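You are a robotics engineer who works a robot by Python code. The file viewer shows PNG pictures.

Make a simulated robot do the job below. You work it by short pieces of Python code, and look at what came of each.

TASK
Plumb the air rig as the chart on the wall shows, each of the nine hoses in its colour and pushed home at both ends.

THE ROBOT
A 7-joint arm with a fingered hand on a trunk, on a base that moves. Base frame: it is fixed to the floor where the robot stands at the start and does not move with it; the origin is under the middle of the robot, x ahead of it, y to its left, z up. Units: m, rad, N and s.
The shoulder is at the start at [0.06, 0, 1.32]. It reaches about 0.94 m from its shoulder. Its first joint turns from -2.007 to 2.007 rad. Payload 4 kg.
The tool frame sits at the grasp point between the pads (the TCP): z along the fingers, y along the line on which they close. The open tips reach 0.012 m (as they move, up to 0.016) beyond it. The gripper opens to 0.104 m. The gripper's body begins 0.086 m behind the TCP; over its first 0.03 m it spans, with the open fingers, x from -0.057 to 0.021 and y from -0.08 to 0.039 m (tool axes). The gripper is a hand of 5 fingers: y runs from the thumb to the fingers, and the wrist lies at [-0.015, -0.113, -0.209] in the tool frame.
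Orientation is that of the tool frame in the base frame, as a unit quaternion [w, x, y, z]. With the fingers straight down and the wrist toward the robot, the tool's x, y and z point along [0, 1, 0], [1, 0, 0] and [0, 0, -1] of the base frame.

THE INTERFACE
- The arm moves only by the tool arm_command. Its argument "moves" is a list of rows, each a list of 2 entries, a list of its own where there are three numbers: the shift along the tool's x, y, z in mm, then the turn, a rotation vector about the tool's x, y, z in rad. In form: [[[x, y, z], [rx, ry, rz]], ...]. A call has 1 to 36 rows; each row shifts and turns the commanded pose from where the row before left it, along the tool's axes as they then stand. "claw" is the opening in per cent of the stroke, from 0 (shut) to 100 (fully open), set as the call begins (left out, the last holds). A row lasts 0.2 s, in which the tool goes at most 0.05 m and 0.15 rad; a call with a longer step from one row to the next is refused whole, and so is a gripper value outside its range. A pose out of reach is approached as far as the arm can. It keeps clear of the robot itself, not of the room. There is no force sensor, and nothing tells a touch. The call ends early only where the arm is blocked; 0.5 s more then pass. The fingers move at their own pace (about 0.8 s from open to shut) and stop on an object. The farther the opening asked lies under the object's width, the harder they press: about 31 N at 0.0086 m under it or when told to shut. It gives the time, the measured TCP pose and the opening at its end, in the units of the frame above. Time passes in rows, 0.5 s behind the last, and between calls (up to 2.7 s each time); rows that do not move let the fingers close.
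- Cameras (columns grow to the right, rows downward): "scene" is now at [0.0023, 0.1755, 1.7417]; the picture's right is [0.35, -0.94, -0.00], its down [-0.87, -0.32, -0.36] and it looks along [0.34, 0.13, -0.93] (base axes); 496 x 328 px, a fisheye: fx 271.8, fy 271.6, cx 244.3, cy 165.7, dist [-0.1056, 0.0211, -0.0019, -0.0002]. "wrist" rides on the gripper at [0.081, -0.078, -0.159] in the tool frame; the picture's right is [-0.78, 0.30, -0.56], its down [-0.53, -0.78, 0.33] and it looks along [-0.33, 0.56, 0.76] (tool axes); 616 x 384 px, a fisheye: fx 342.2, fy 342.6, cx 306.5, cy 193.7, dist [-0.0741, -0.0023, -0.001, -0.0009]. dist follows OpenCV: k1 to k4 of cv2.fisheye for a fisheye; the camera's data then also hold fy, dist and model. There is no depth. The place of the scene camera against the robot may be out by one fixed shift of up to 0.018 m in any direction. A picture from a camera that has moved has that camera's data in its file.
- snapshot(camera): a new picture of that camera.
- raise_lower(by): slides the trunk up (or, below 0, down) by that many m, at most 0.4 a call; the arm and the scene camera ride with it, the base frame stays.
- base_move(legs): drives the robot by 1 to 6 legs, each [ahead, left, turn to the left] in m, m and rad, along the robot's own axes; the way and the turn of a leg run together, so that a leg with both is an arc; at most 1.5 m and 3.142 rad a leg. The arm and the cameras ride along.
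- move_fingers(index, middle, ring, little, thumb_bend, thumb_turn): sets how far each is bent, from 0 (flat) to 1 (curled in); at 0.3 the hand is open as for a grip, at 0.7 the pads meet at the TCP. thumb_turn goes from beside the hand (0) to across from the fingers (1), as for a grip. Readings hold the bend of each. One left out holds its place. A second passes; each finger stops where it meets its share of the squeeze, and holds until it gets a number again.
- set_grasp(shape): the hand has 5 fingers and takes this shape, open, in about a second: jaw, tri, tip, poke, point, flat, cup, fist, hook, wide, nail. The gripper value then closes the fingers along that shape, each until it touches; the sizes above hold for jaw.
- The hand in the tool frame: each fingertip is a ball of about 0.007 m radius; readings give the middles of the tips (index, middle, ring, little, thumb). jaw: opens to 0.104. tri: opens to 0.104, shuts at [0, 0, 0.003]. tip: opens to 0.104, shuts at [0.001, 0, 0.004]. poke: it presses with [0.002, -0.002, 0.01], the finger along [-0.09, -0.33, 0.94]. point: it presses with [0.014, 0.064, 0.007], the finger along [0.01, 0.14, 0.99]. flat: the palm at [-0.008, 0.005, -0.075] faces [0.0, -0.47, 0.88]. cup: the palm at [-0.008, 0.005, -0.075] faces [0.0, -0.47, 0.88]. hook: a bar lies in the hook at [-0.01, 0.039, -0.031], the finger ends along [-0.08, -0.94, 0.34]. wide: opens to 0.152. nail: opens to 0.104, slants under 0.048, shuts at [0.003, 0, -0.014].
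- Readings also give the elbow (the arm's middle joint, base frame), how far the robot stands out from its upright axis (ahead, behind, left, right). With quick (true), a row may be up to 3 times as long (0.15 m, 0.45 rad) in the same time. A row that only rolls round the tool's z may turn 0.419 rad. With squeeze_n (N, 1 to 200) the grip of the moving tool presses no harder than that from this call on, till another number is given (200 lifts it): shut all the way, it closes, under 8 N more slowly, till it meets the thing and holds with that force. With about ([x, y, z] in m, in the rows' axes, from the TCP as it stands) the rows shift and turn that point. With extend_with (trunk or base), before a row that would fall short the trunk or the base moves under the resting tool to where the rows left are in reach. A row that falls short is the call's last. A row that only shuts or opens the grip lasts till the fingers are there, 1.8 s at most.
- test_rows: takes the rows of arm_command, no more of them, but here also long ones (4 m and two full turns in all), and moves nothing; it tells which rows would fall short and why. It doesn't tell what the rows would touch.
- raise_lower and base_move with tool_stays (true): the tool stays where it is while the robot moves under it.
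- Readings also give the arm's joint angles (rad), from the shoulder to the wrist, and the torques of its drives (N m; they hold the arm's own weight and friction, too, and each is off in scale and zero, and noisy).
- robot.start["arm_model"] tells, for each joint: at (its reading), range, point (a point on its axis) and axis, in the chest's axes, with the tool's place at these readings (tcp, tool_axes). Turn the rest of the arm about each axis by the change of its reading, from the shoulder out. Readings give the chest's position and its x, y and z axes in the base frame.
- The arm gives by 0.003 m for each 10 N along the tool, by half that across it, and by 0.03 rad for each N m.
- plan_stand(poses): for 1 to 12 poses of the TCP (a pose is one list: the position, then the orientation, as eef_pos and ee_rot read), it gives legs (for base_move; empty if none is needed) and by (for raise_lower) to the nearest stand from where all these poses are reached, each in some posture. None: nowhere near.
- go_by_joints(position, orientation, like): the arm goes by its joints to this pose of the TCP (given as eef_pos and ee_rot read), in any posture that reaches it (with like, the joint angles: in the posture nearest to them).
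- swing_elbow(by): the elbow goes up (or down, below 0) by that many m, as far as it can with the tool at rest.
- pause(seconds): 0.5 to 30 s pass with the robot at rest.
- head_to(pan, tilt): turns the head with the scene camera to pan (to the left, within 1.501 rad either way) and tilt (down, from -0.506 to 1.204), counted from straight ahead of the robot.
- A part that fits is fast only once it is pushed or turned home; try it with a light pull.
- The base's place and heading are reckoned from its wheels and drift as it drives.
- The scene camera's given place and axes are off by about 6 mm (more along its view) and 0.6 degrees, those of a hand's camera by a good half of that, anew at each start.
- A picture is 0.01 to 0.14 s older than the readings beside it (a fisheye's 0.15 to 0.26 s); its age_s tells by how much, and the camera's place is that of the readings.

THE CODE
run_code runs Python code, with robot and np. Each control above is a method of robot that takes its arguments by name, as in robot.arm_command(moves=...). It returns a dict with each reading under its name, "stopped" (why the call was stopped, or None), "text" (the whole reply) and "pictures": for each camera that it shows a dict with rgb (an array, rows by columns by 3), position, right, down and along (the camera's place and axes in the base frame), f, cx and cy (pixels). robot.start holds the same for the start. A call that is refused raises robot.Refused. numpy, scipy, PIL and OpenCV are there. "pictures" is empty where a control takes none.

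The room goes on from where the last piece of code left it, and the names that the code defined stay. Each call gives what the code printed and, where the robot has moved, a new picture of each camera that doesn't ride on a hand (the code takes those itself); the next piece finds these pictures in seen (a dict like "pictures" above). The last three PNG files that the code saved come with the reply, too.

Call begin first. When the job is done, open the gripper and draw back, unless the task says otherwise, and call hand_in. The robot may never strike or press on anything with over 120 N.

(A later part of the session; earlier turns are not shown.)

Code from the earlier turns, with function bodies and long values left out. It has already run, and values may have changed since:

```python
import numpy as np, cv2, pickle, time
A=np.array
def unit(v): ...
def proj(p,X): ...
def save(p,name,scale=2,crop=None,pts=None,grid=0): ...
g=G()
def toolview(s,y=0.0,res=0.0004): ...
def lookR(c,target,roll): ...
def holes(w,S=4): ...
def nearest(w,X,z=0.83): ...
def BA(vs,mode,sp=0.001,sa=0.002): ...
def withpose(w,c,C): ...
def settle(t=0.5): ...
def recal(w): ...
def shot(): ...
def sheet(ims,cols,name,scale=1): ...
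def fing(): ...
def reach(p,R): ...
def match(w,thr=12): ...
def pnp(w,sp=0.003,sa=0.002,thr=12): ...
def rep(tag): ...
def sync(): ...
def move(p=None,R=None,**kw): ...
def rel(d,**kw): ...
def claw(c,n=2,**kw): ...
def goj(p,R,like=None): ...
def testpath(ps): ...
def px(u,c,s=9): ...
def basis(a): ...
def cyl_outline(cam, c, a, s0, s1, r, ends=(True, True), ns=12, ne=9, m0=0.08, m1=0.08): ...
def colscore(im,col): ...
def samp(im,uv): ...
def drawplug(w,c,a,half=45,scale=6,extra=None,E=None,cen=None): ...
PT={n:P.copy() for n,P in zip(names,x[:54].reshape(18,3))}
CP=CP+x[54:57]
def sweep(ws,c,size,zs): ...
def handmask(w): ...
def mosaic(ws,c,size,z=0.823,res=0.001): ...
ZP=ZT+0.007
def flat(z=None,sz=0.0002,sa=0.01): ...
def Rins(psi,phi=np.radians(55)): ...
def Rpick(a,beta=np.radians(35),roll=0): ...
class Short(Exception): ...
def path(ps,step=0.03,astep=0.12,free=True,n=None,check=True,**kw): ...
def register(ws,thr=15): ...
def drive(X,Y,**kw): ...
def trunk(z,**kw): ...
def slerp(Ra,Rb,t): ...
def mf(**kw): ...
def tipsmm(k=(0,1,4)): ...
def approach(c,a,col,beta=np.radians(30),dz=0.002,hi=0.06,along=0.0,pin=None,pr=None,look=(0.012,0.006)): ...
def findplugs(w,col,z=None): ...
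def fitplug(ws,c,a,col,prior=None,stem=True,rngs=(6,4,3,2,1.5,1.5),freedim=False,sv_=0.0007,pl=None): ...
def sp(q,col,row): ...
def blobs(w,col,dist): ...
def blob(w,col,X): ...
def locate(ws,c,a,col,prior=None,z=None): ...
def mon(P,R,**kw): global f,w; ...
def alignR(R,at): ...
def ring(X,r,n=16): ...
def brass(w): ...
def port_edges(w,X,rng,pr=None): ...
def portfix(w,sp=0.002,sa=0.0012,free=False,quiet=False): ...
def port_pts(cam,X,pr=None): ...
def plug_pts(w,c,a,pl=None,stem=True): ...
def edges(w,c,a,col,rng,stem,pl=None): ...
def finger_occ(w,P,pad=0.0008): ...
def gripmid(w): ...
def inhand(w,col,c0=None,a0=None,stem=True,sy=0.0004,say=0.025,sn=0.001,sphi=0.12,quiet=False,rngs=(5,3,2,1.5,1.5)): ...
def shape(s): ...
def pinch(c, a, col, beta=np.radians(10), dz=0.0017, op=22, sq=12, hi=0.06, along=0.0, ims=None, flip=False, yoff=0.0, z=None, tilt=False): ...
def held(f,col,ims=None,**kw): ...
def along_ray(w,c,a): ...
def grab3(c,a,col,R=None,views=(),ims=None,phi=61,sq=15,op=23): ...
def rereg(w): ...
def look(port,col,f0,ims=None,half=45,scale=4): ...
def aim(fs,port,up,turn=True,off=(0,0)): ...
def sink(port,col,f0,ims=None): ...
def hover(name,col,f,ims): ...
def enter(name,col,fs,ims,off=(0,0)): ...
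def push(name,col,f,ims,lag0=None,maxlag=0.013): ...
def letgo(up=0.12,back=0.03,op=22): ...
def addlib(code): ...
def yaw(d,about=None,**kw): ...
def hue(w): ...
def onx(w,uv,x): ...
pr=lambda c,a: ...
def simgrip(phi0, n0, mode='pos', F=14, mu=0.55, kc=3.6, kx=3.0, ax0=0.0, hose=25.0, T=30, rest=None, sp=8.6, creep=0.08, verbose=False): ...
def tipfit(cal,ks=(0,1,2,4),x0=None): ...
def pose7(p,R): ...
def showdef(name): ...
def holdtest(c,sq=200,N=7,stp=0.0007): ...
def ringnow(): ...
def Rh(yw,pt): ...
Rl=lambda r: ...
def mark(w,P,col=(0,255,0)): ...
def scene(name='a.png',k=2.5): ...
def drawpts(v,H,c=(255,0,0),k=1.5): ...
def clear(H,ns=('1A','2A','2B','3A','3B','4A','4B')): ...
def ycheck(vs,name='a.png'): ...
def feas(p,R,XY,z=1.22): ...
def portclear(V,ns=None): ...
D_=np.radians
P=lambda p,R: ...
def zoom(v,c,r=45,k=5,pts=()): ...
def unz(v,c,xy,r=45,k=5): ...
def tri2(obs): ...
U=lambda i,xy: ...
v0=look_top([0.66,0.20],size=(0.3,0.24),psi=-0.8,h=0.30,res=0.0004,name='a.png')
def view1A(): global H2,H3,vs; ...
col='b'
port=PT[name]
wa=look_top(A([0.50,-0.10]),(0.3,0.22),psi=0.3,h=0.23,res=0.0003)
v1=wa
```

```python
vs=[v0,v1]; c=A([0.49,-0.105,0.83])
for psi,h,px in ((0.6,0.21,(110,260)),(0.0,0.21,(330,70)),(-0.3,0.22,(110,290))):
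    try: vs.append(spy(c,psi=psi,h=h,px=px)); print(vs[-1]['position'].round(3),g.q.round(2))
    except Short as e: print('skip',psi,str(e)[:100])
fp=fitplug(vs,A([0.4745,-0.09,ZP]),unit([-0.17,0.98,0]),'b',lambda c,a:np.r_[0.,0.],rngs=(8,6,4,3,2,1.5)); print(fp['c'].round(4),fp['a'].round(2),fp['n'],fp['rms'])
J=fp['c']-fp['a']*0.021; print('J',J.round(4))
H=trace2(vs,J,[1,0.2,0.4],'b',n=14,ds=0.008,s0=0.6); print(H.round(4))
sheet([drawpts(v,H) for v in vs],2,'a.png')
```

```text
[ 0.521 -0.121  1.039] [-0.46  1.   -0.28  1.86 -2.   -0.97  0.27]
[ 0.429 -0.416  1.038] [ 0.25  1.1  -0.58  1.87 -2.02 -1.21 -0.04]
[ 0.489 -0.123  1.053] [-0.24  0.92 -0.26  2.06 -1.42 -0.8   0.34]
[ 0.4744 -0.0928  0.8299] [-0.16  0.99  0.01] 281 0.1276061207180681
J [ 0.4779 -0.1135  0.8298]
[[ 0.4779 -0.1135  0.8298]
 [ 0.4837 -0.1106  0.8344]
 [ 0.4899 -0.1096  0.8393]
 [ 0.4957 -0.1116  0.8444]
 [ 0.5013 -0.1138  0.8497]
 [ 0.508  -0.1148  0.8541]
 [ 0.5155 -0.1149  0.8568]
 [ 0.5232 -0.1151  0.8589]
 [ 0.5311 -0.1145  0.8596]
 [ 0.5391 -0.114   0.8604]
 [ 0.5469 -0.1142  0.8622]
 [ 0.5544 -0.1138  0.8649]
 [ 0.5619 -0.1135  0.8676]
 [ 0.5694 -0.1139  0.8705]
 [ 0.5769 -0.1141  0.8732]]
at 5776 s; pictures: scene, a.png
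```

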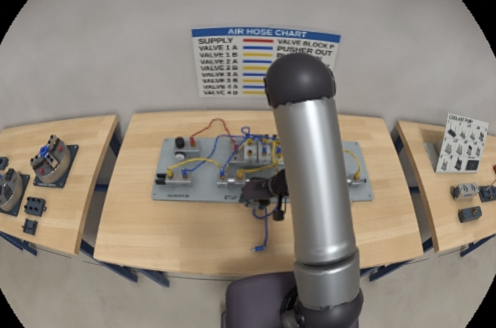

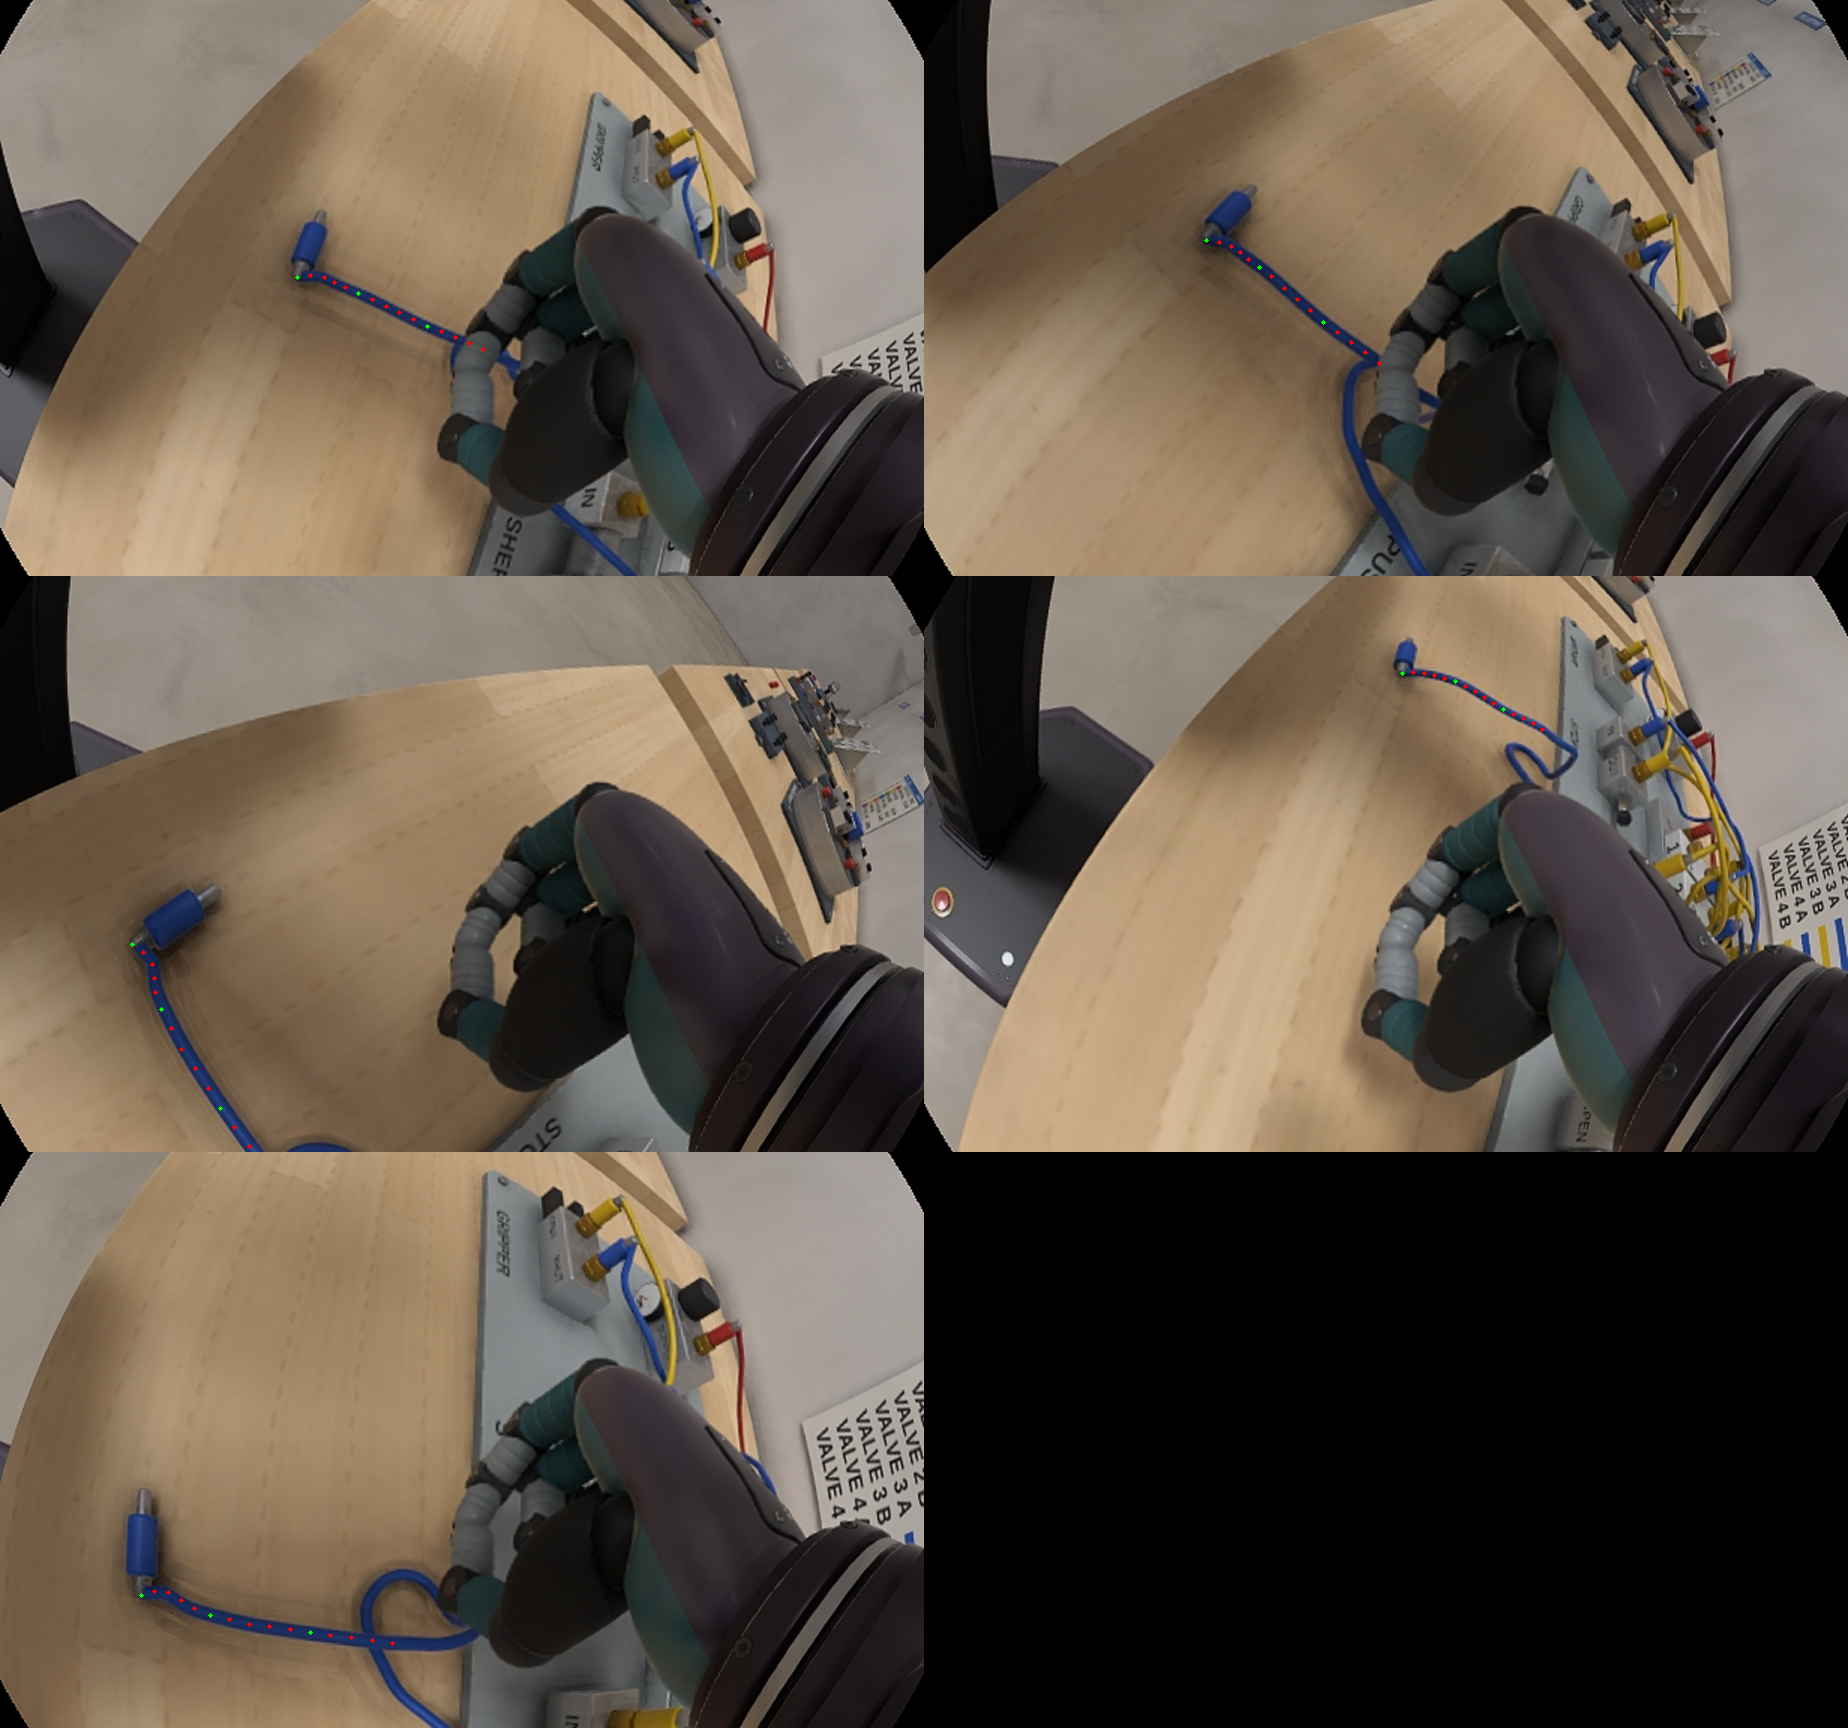

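```python
print(PNAIL,CP)
Rs=Rins(0.0,np.radians(0))
pt=lambda t:A([J[0]+0.034*np.cos(t),J[1]+0.034*np.sin(t),ZP+0.003])
print(testpath([P(pt(62*D_)+[0,0,0.04],Rs),P(pt(62*D_),Rs),P(pt(105*D_),Rs),P(pt(145*D_),Rs),P(pt(145*D_)+[0,0,0.05],Rs)]))
print(g.last['joint torques'], tipsmm())
```

```text
[ 0.0028 -0.0005 -0.0145] [ 0.084  -0.0817 -0.1638]
Traceback (most recent call last):
  File "code482", line 4, in <module>
    print(testpath([P(pt(62*D_)+[0,0,0.04],Rs),P(pt(62*D_),Rs),P(pt(105*D_),Rs),P(pt(145*D_),Rs),P(pt(145*D_)+[0,0,0.05],Rs)]))
                         ~~^~~
TypeError: unsupported operand type(s) for *: 'int' and 'numpy.ufunc'
at 5776 s; pictures: none, as the robot has not moved
```

```python
ok=testpath([P(pt(D_(62))+[0,0,0.04],Rs),P(pt(D_(62)),Rs),P(pt(D_(105)),Rs),P(pt(D_(145)),Rs),P(pt(D_(145))+[0,0,0.05],Rs)]); print(ok)
if not ok[0]:
    Rs=Rins(0.0,D_(-15)); ok=testpath([P(pt(D_(62))+[0,0,0.04],Rs),P(pt(D_(62)),Rs),P(pt(D_(105)),Rs),P(pt(D_(145)),Rs),P(pt(D_(145))+[0,0,0.05],Rs)]); print(ok)
print(pt(D_(62)),pt(D_(145)))
```

```text
(True, 'every row is in reach')
[ 0.4938 -0.0835  0.8303] [ 0.45   -0.094   0.8303]
at 5776 s; pictures: scene
```

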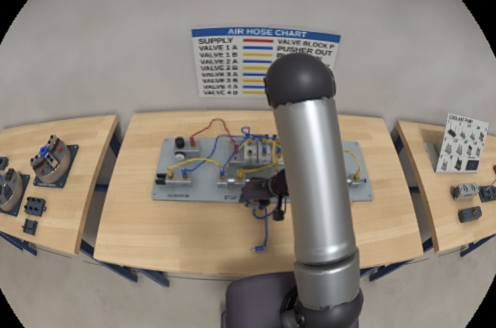

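```python
sweepplug(J[:2],62,150,r=0.036,R=Rs)
vs=[]; c=A([0.485,-0.108,0.83])
for psi,h,px in ((0.0,0.2,(210,170)),(0.0,0.21,(330,70)),(0.6,0.2,(110,260))):
    try: vs.append(spy(c,psi=psi,h=h,px=px))
    except Short as e: print('skip',psi,str(e)[:100])
topview(vs[0],c[:2],(0.16,0.16),0.0002,name='b.png'); sheet([v['rgb'] for v in vs],2,'a.png')
```

```text
at 5795 s; pictures: scene, b.png, a.png
```

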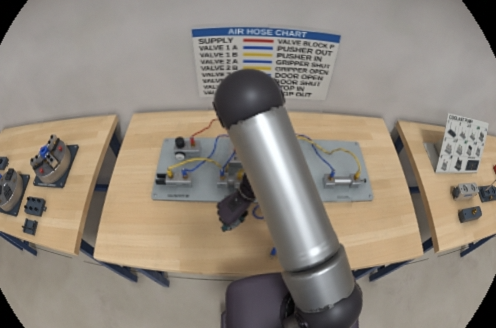

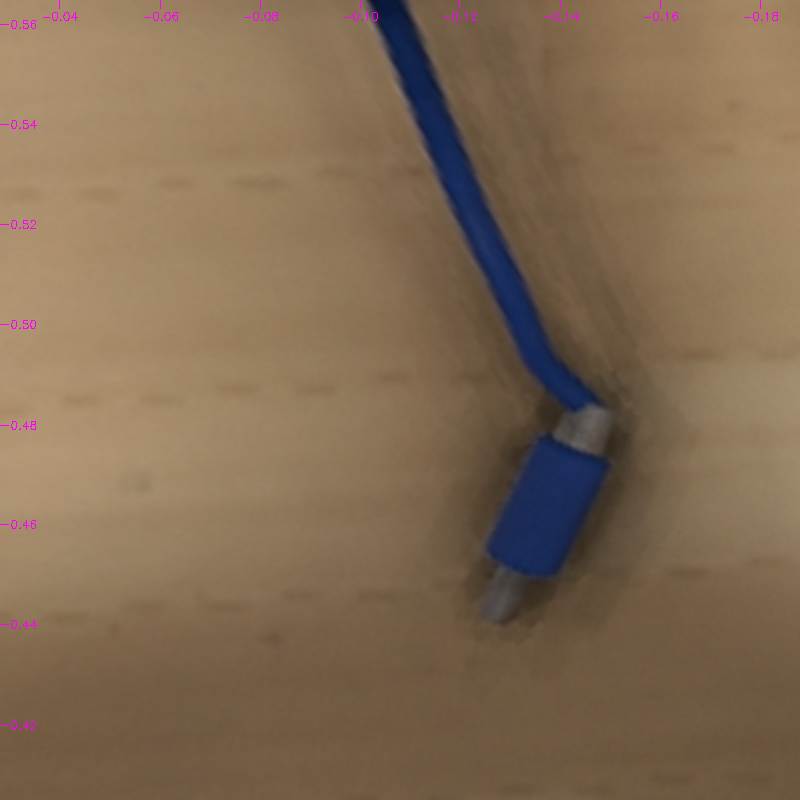

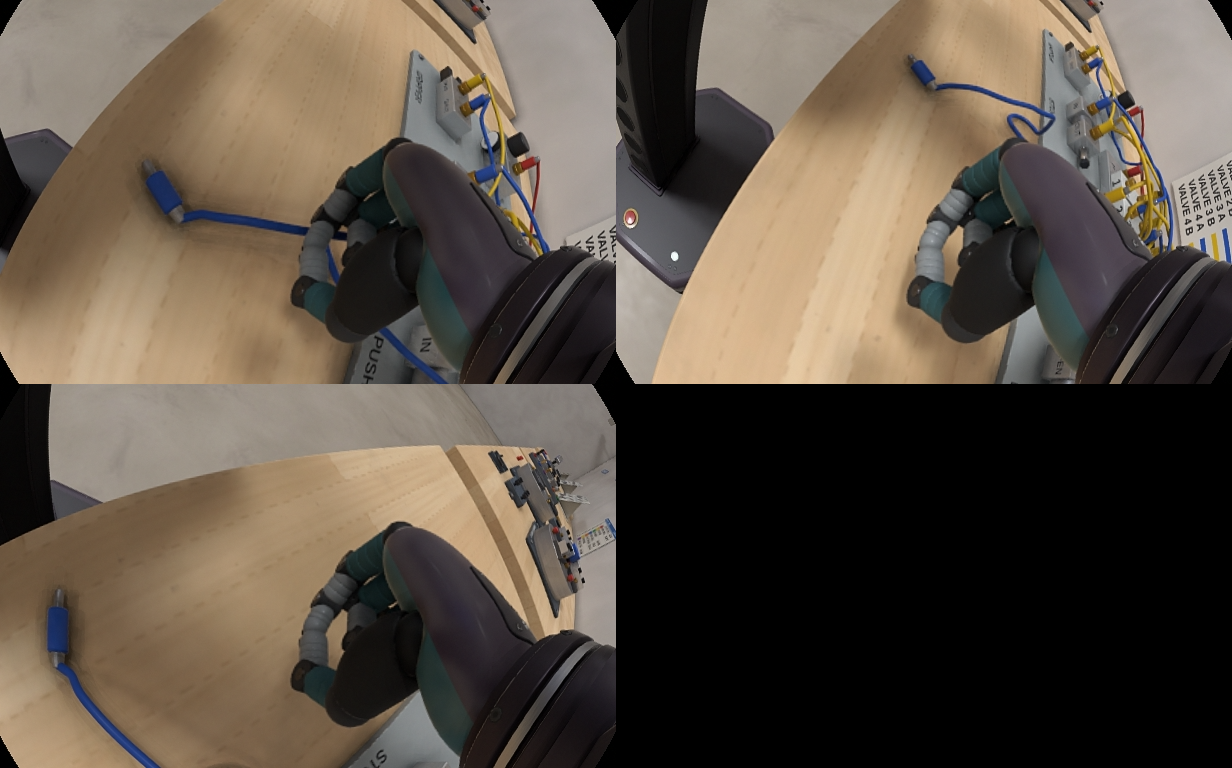

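```python
fp=fitplug(vs,A([0.4635,-0.138,ZP]),unit([-0.92,0.4,0]),'b',lambda c,a:np.r_[0.,0.],rngs=(8,6,4,3,2,1.5)); print(fp['c'].round(4),fp['a'].round(2),fp['n'],fp['rms'])
J=fp['c']-fp['a']*0.021; print('J',J.round(4))
H=trace2(vs,J,[1,0.4,0.4],'b',n=10,ds=0.006,s0=0.6); print(H.round(4))
# straight link fit: scan directions
for v in vs:
    if 'cbb' not in v: v['cbb']=cv2.GaussianBlur(csmap(v,'b'),(0,0),1.6)
best=[]
for az in np.radians(np.arange(-30,90,2)):
    for el in np.radians(np.arange(-10,60,2)):
        u=A([np.cos(az)*np.cos(el),np.sin(az)*np.cos(el),np.sin(el)]); Pp=J+np.outer(np.arange(0.004,0.018,0.002),u)
        best.append((sum(samp(v['cbb'],proj(v,Pp)[None]).mean() for v in vs),np.degrees(az),np.degrees(el)))
best.sort(reverse=True); print(A(best[:8]).round(2))
def crop(v,c,r=45,s=6,pts=()):
    u=proj(v,A([c]))[0]; x0,y0=int(u[0])-r,int(u[1])-r; im=np.zeros((2*r,2*r,3),np.uint8); src_=np.pad(v['rgb'],((r*2,r*2),(r*2,r*2),(0,0))); im=src_[y0+2*r:y0+4*r,x0+2*r:x0+4*r]; im=cv2.resize(im,None,fx=s,fy=s,interpolation=cv2.INTER_CUBIC)
    for p in proj(v,A(pts)): cv2.circle(im,(int((p[0]-x0+0.5)*s),int((p[1]-y0+0.5)*s)),3,(255,0,0),-1)
    return im
sheet([crop(v,J,pts=H) for v in vs],3,'a.png')
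```

```text
[ 0.4637 -0.1389  0.8288] [-0.9   0.43 -0.01] 153 0.11468637635464801
J [ 0.4826 -0.148   0.829 ]
[[ 0.4826 -0.148   0.829 ]
 [ 0.4865 -0.1441  0.8315]
 [ 0.4904 -0.1406  0.8343]
 [ 0.4947 -0.1394  0.8384]
 [ 0.4985 -0.1399  0.8429]
 [ 0.5028 -0.1402  0.8472]
 [ 0.5074 -0.1396  0.851 ]
 [ 0.5124 -0.1377  0.8538]
 [ 0.5179 -0.1359  0.8552]
 [ 0.5234 -0.1341  0.8565]
 [ 0.5291 -0.1321  0.8572]]
[[ 2.66 40.   32.  ]
 [ 2.66 40.   34.  ]
 [ 2.65 38.   34.  ]
 [ 2.65 40.   30.  ]
 [ 2.65 40.   36.  ]
 [ 2.65 38.   36.  ]
 [ 2.65 38.   32.  ]
 [ 2.64 42.   32.  ]]
at 5795 s; pictures: a.png
```

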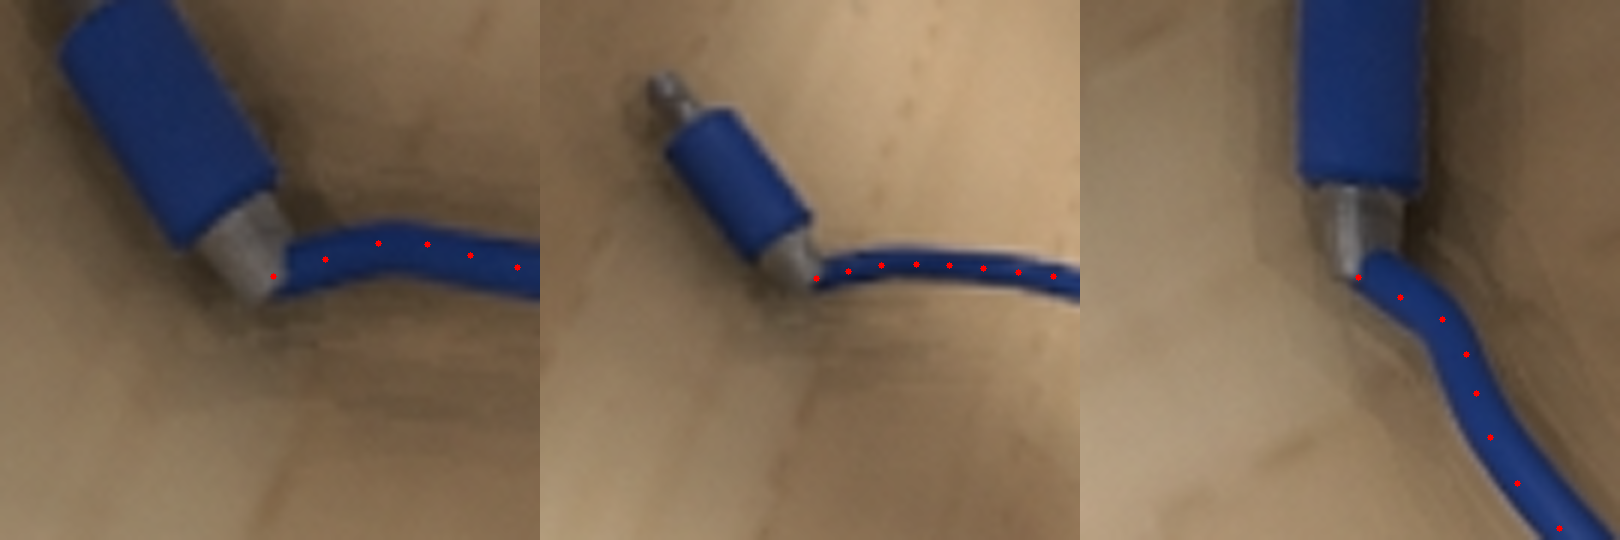

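```python
u=A([np.cos(D_(36))*np.cos(D_(32)),np.sin(D_(36))*np.cos(D_(32)),np.sin(D_(32))]); hp=J+u*0.0115-[0,0,0.001]; R=Rins(0.55,D_(0)); print(hp)
way=[(hp+[0,0,0.05],R),(hp,R),(hp+[0.01,0,0.05],R),(A([0.53,-0.125,0.95]),Rins(0.4,D_(10))),(A([0.64,-0.10,1.05]),Rins(0.1,D_(35))),(A([0.74,-0.07,1.08]),Rins(-0.1,D_(55))),(PT['1A']+[0,0,0.09],Rins(-0.1,D_(60)))]
print(testpath([P(*w) for w in way]))
p=hp-R@PNAIL; fly(p+[0,0,0.05],R); shape('nail'); claw(16,3); mf(middle=1,ring=1,little=1)
move(p+[0,0,0.012],R,step=0.015); wA=shot(); move(p,R,step=0.004,free=False,check=False); wB=shot(); print(tipsmm())
def tipsW(w): return w['tp']+A(g.last['fingertips'])[[0,4]]@w['tR'].T
sheet([crop(w,hp,r=70,s=5,pts=np.vstack([H[:4],[hp],tipsW(w)])) for w in (wA,wB)],2,'a.png')
```

```text
[ 0.4905 -0.1423  0.8341]
(True, 'every row is in reach')
[[2.7, 15.7, -14.8], [-9.2, -7.3, -57.4], [2.6, -16.2, -15.4]]
at 5804 s; pictures: scene, a.png
```

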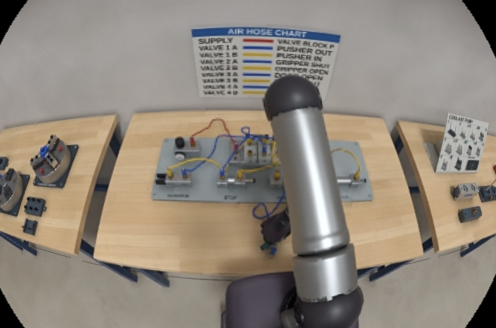

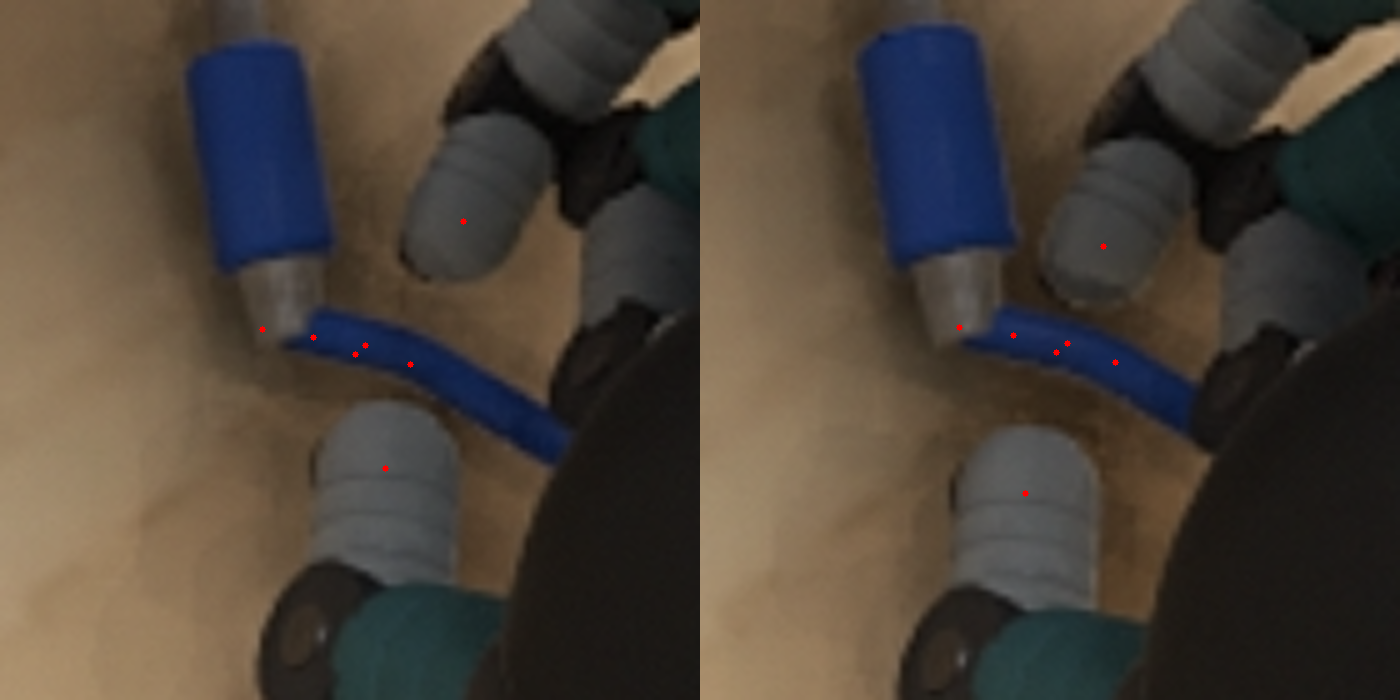

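```python
g.wpre=wB; claw(1.6,3,squeeze_n=200); T=A(g.last['fingertips']); print('gap %.1f'%((T[0][1]-T[4][1])*1000),tipsmm()); wC=shot()
ims=[crop(wC,hp,r=70,s=4,pts=tipsW(wC))]
if pinched():
    print(softto([(hp+[0.005,0,0.03],R),(hp+[0.015,0.003,0.065],R)],lim=0.0048,step=0.01)); wD=shot(); print(tipsmm()); ims.append(crop(wD,g.cp+g.cR@PNAIL,r=70,s=4,pts=tipsW(wD))); save(wD,'b.png',1.5)
sheet(ims,2,'a.png')
```

```text
gap 14.2 [[5.1, 2.1, -13.1], [-9.1, -2.9, -53.2], [1.9, -12.1, -13.6]]
True
[[4.3, 2.3, -12.9], [-9.2, -1.7, -58.4], [2.2, -10.8, -13.0]]
at 5812 s; pictures: scene, b.png, a.png
```

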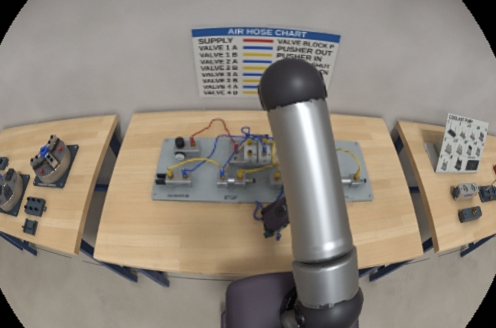

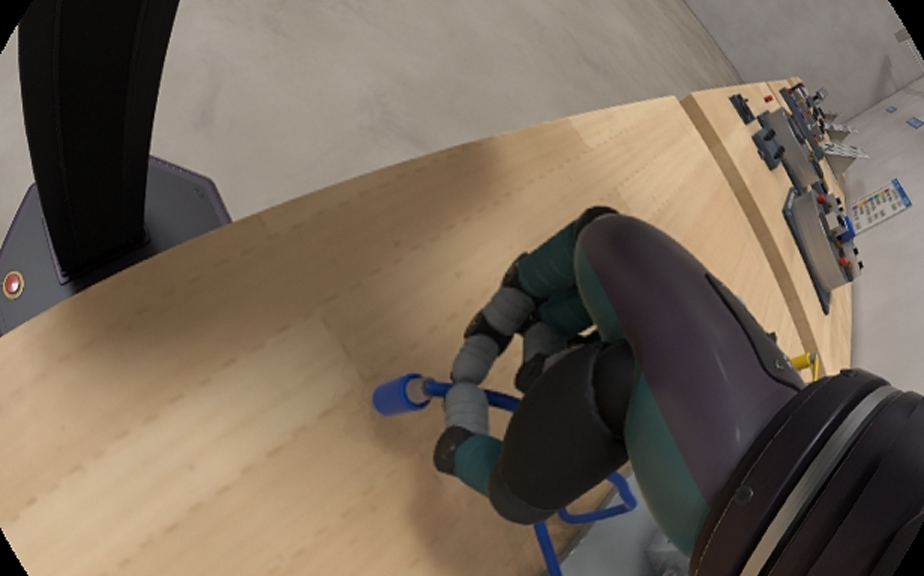

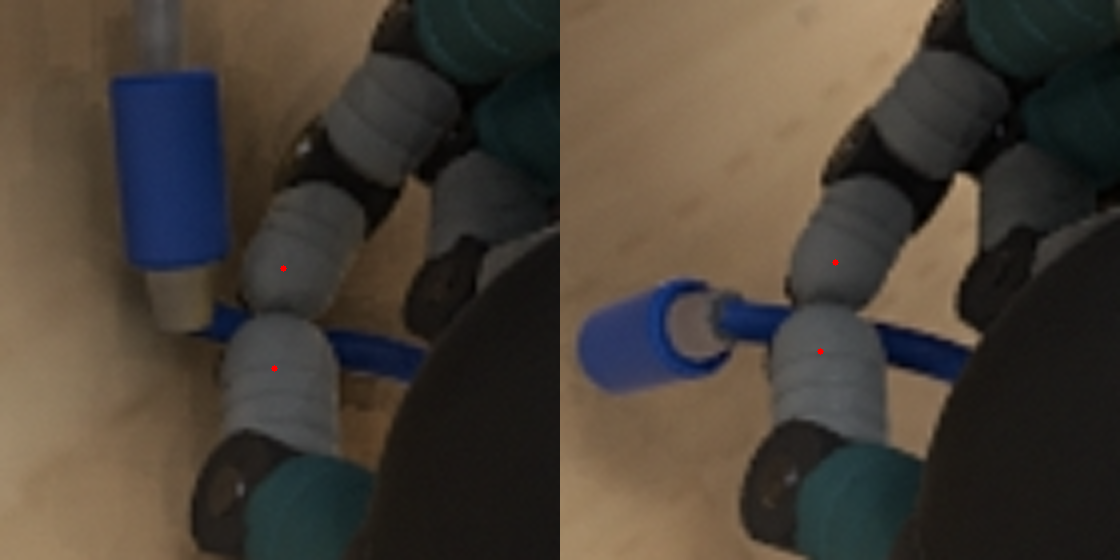

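```python
ok=softto([(A([0.53,-0.125,0.96]),Rins(0.4,D_(10))),(A([0.62,-0.105,1.05]),Rins(0.1,D_(35)))],lim=0.0048,step=0.01); print(ok,tipsmm(),pinched())
ims=[]; w=shot(); save(w,'b.png',1.5)
if pinched():
    f=findhang(col,ims); linkinfo(f,0.002); sheet(ims,3,'a.png')
```

```text
True [[4.3, 2.3, -12.9], [-9.2, -1.7, -58.4], [1.9, -10.6, -12.8]] True
5830 top [11.8 -8.  -2.6] dep 191.3 a [-0.03 -0.03] fit 56 0.13 tip [ 0.621  -0.1155  0.9876]
link [ 8.  -3.1 11.9] len 14.7 angle 56
at 5830 s; pictures: scene, b.png, a.png
```

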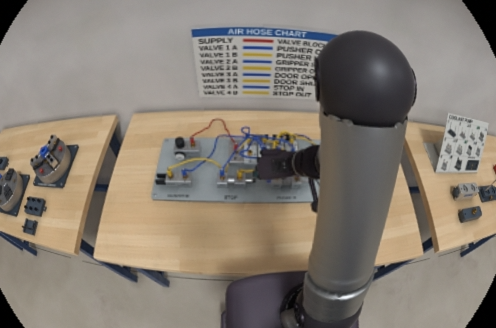

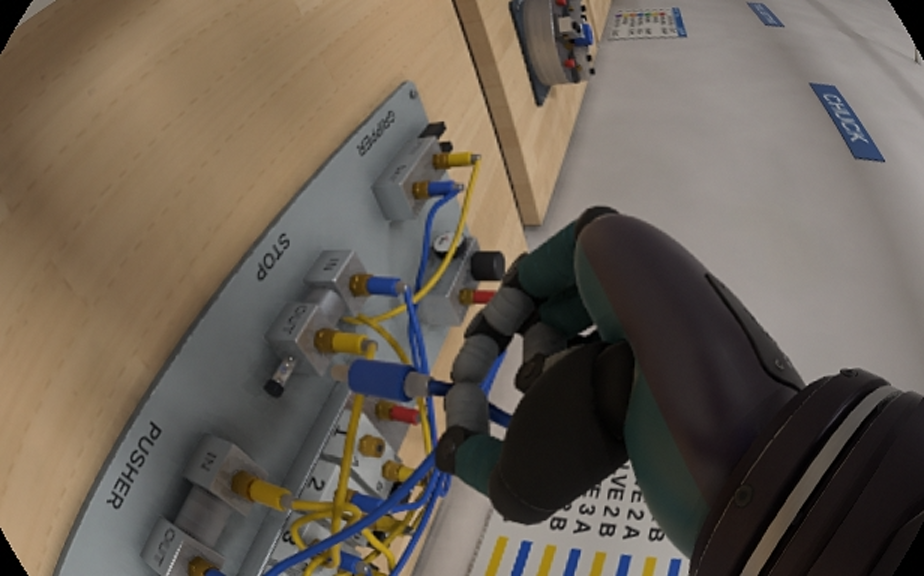

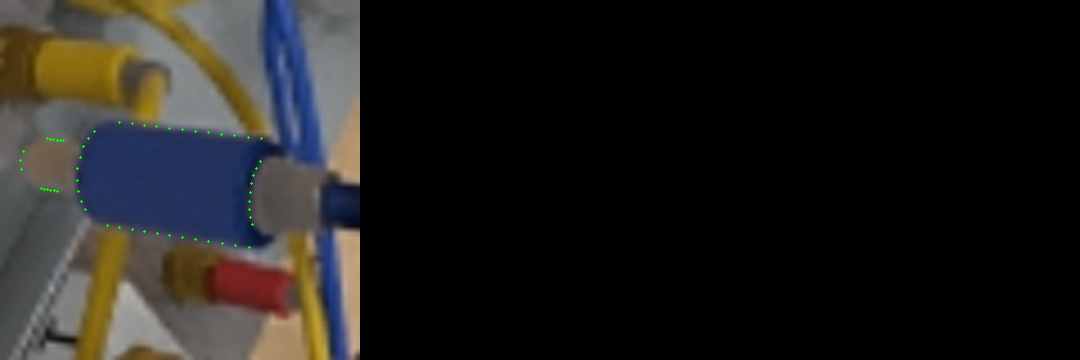

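```python
ok=softto([(A([0.73,-0.075,1.07]),Rins(-0.1,D_(58)))],lim=0.0048,step=0.01); print(ok,tipsmm(),pinched(),g.q.round(2))
ims=[]; w=shot(); save(w,'b.png',1.5)
if pinched():
    f=findhang(col,ims); linkinfo(f,0.002); sheet(ims,3,'a.png')
```

```text
True [[4.3, 2.3, -12.9], [-9.2, -1.7, -58.4], [1.9, -10.6, -12.8]] True [-0.3   0.62 -0.31  2.17 -0.76 -0.95 -0.78]
5840 top [ 14.8  -9.3 -12.1] dep 181.7 a [0.08 0.02] fit 57 0.18 tip [ 0.7268 -0.0829  1.0116]
link [11.  -4.4  2.5] len 12.1 angle 13
at 5840 s; pictures: scene, b.png, a.png
```

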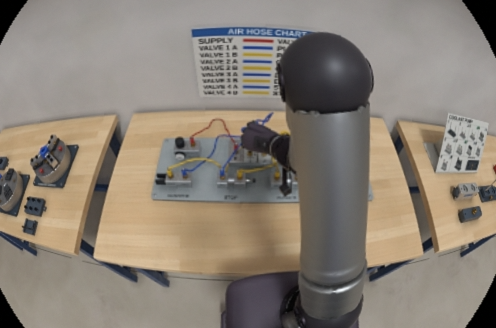

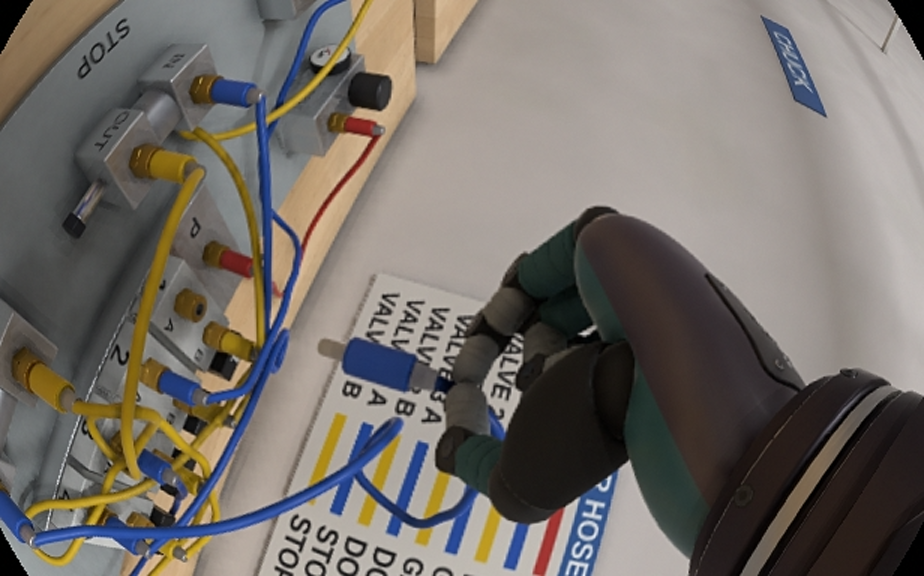

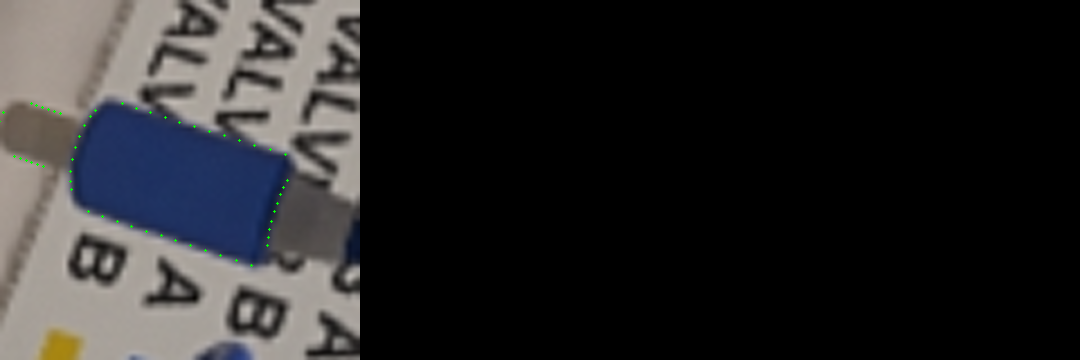

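```python
ok=softto([(A([0.80,-0.06,1.04]),Rins(-0.1,D_(62)))],lim=0.0048,step=0.01); print(ok,tipsmm(),pinched(),g.q.round(2))
ims=[]; f=hang(col,f['top'],ims,fix=True,port=port,sa=0.06); linkinfo(f,0.002); deps=[f['dep']]
move(g.cp+(port+[0,0,0.05]-f['tip']-f['ray']*0.002),None,step=0.006,free=False); settle(1)
f=hang(col,f['top'],ims,fix=True,port=port,sa=0.06); linkinfo(f,0.002); deps.append(f['dep']); print('cam',f['w']['position'].round(3))
save(f['w'],'b.png',2); sheet(ims,3,'a.png')
```

```text
True [[4.3, 2.3, -12.9], [-9.2, -1.7, -58.4], [1.9, -10.6, -12.8]] True [-0.31  0.82 -0.3   1.94 -0.67 -0.96 -0.8 ]
5845 top [ 14.6  -9.  -12.1] dep 181.9 a [0.08 0.01] fit 57 0.14 tip [-16.7  -5.8  90.6]
link [10.7 -4.   2.4] len 11.7 angle 12
5850 top [ 14.   -8.2 -10.1] dep 184.1 a [0.08 0.02] fit 56 0.14 tip [ 1.5 -2.  50.4]
link [10.1 -3.3  4.4] len 11.5 angle 24
cam [ 0.638 -0.121  0.996]
at 5850 s; pictures: scene, b.png, a.png
```

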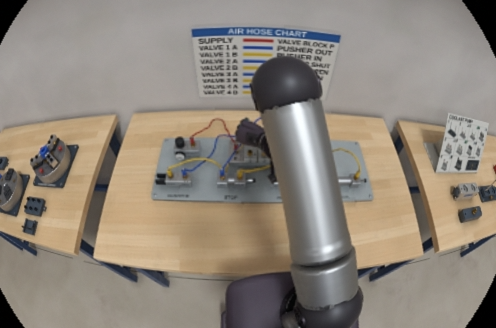

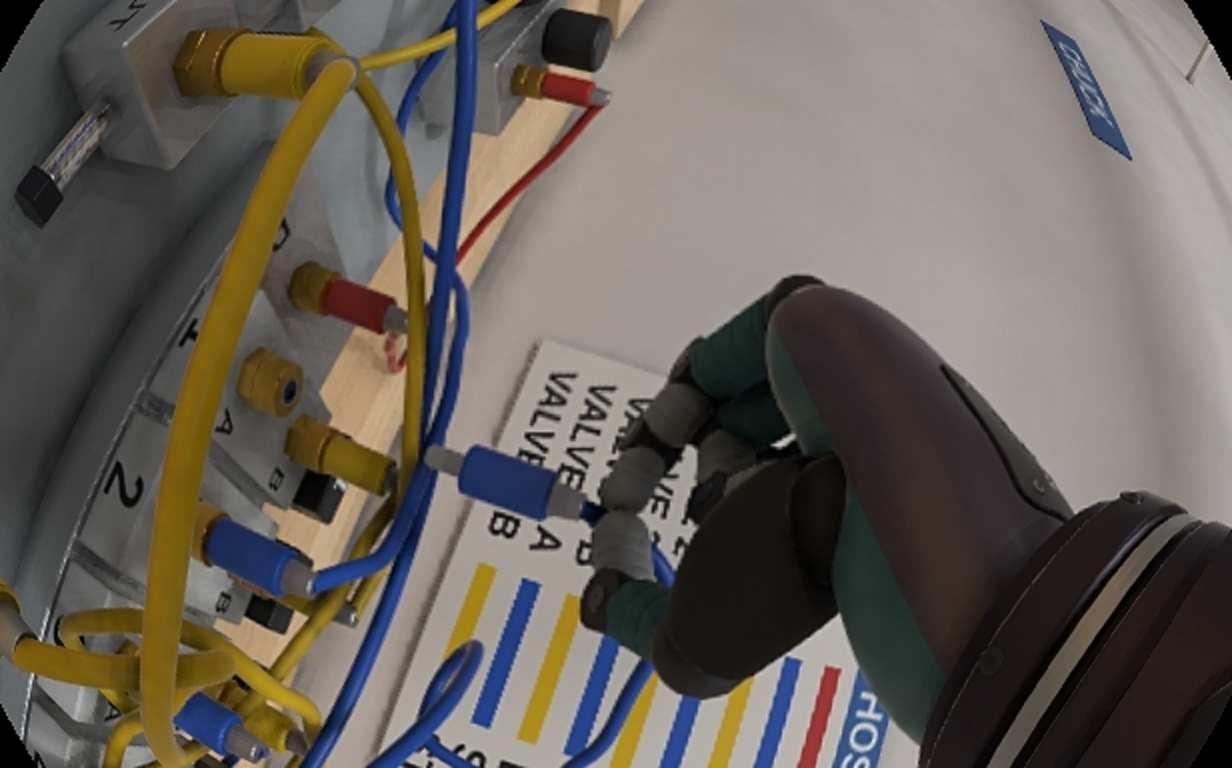

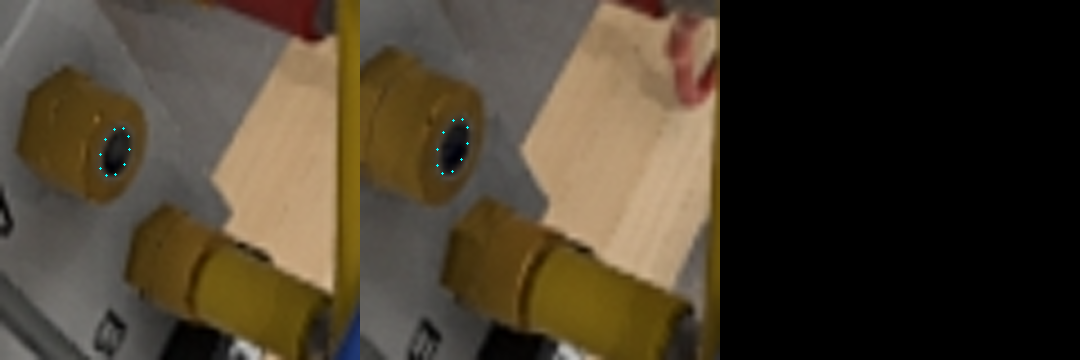

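```python
ims=[]
for up in (0.028,0.008):
    db=np.mean(deps[-3:])-f['dep']+0.002
    move(g.cp+(port+[0,0,up]-f['tip']-f['ray']*db),None,step=0.005,free=False); settle(1)
    try: f=hang(col,f['top'],ims,fix=True,port=port,sa=0.06); linkinfo(f,0.002); deps.append(f['dep'])
    except Short as e: print(e); break
save(shot(),'b.png',2); sheet(ims,3,'a.png'); print(tipsmm())
```

```text
5854 top [ 14.6  -9.3 -12.3] dep 181.7 a [0.09 0.03] fit 51 0.12 tip [-2.9  0.2 30.1]
link [10.8 -4.3  2.2] len 11.8 angle 12
5857 top [ 14.8  -8.3 -12.6] dep 181.8 a [ 0.09 -0.  ] fit 39 0.19 tip [-3.1 -2.3  8.1]
link [10.9 -3.3  1.9] len 11.6 angle 10
[[4.3, 2.3, -12.9], [-9.2, -1.7, -58.4], [1.9, -10.6, -12.8]]
at 5858 s; pictures: scene, b.png, a.png
```

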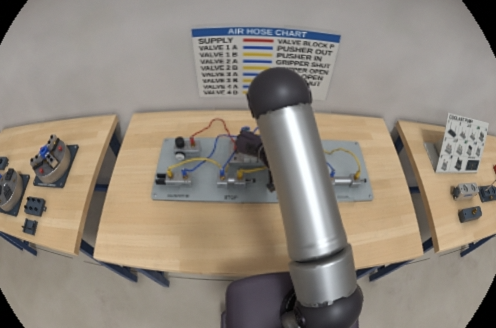

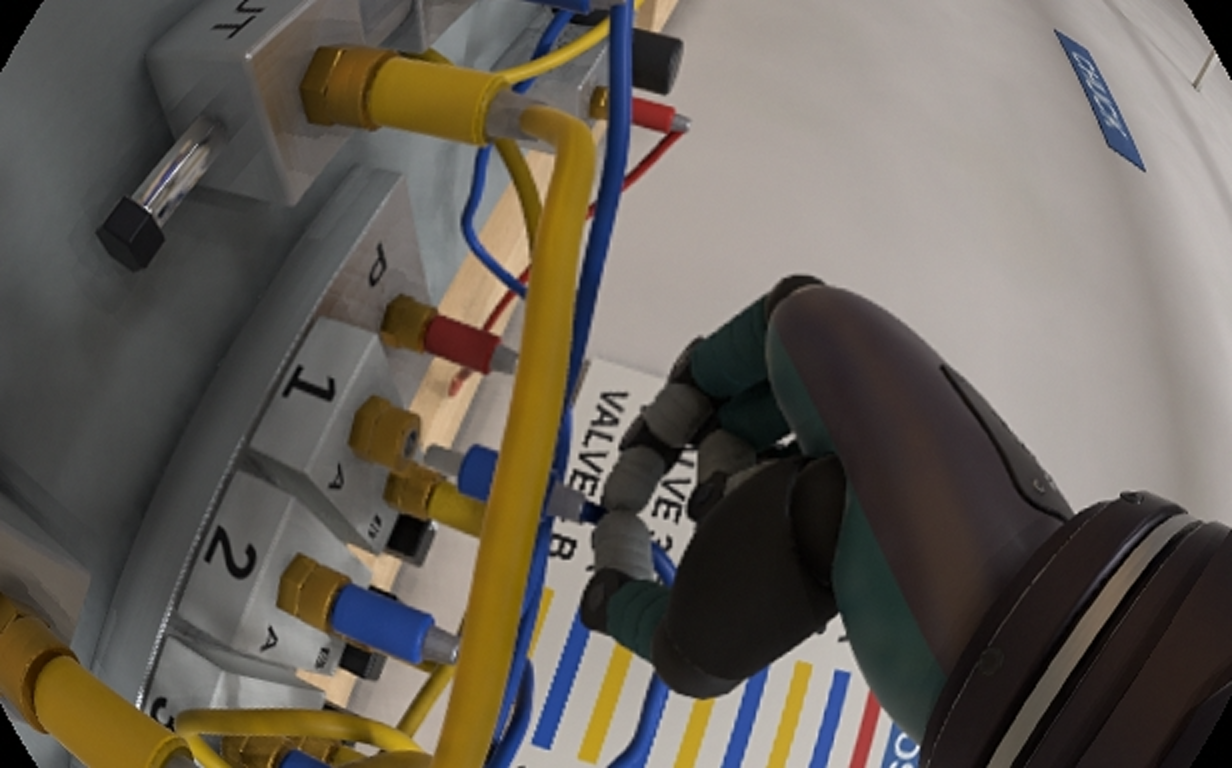

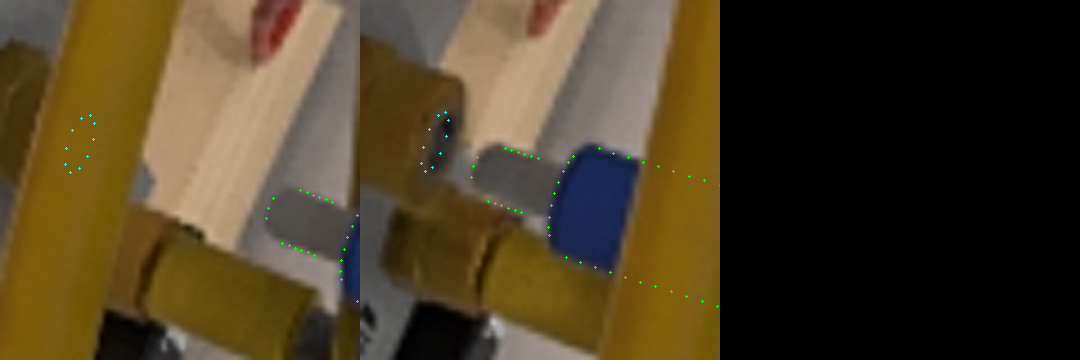

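```python
ims=[]
pp=g.cp+g.cR@PNAIL; ringto([(pp,Rins(-0.1,D_(65.5)))],step=0.004,free=False); settle(1)
f=hang(col,f['top'],ims,fix=True,port=port,sa=0.06); linkinfo(f,0.002); deps.append(f['dep'])
settle(1); f=hang(col,f['top'],ims,fix=True,port=port,sa=0.06); linkinfo(f,0.002); deps.append(f['dep'])
print(f['w']['position'].round(3),f['w'].get('nfix'))
save(f['w'],'b.png',2); sheet(ims,3,'a.png'); print(tipsmm())
```

```text
5860 top [ 17.8 -11.4 -15.9] dep 176.6 a [0.32 0.11] fit 47 0.30 tip [4.  0.9 9.3]
link [13.9 -6.5 -1.3] len 15.4 angle -6
5862 top [ 18.  -11.7 -16.5] dep 175.9 a [0.33 0.11] fit 46 0.28 tip [3.5 0.8 9.5]
link [14.1 -6.7 -2. ] len 15.8 angle -8
[ 0.636 -0.119  0.944] 54
[[4.3, 2.3, -12.9], [-9.2, -1.7, -58.4], [1.9, -10.6, -12.8]]
at 5862 s; pictures: scene, b.png, a.png
```

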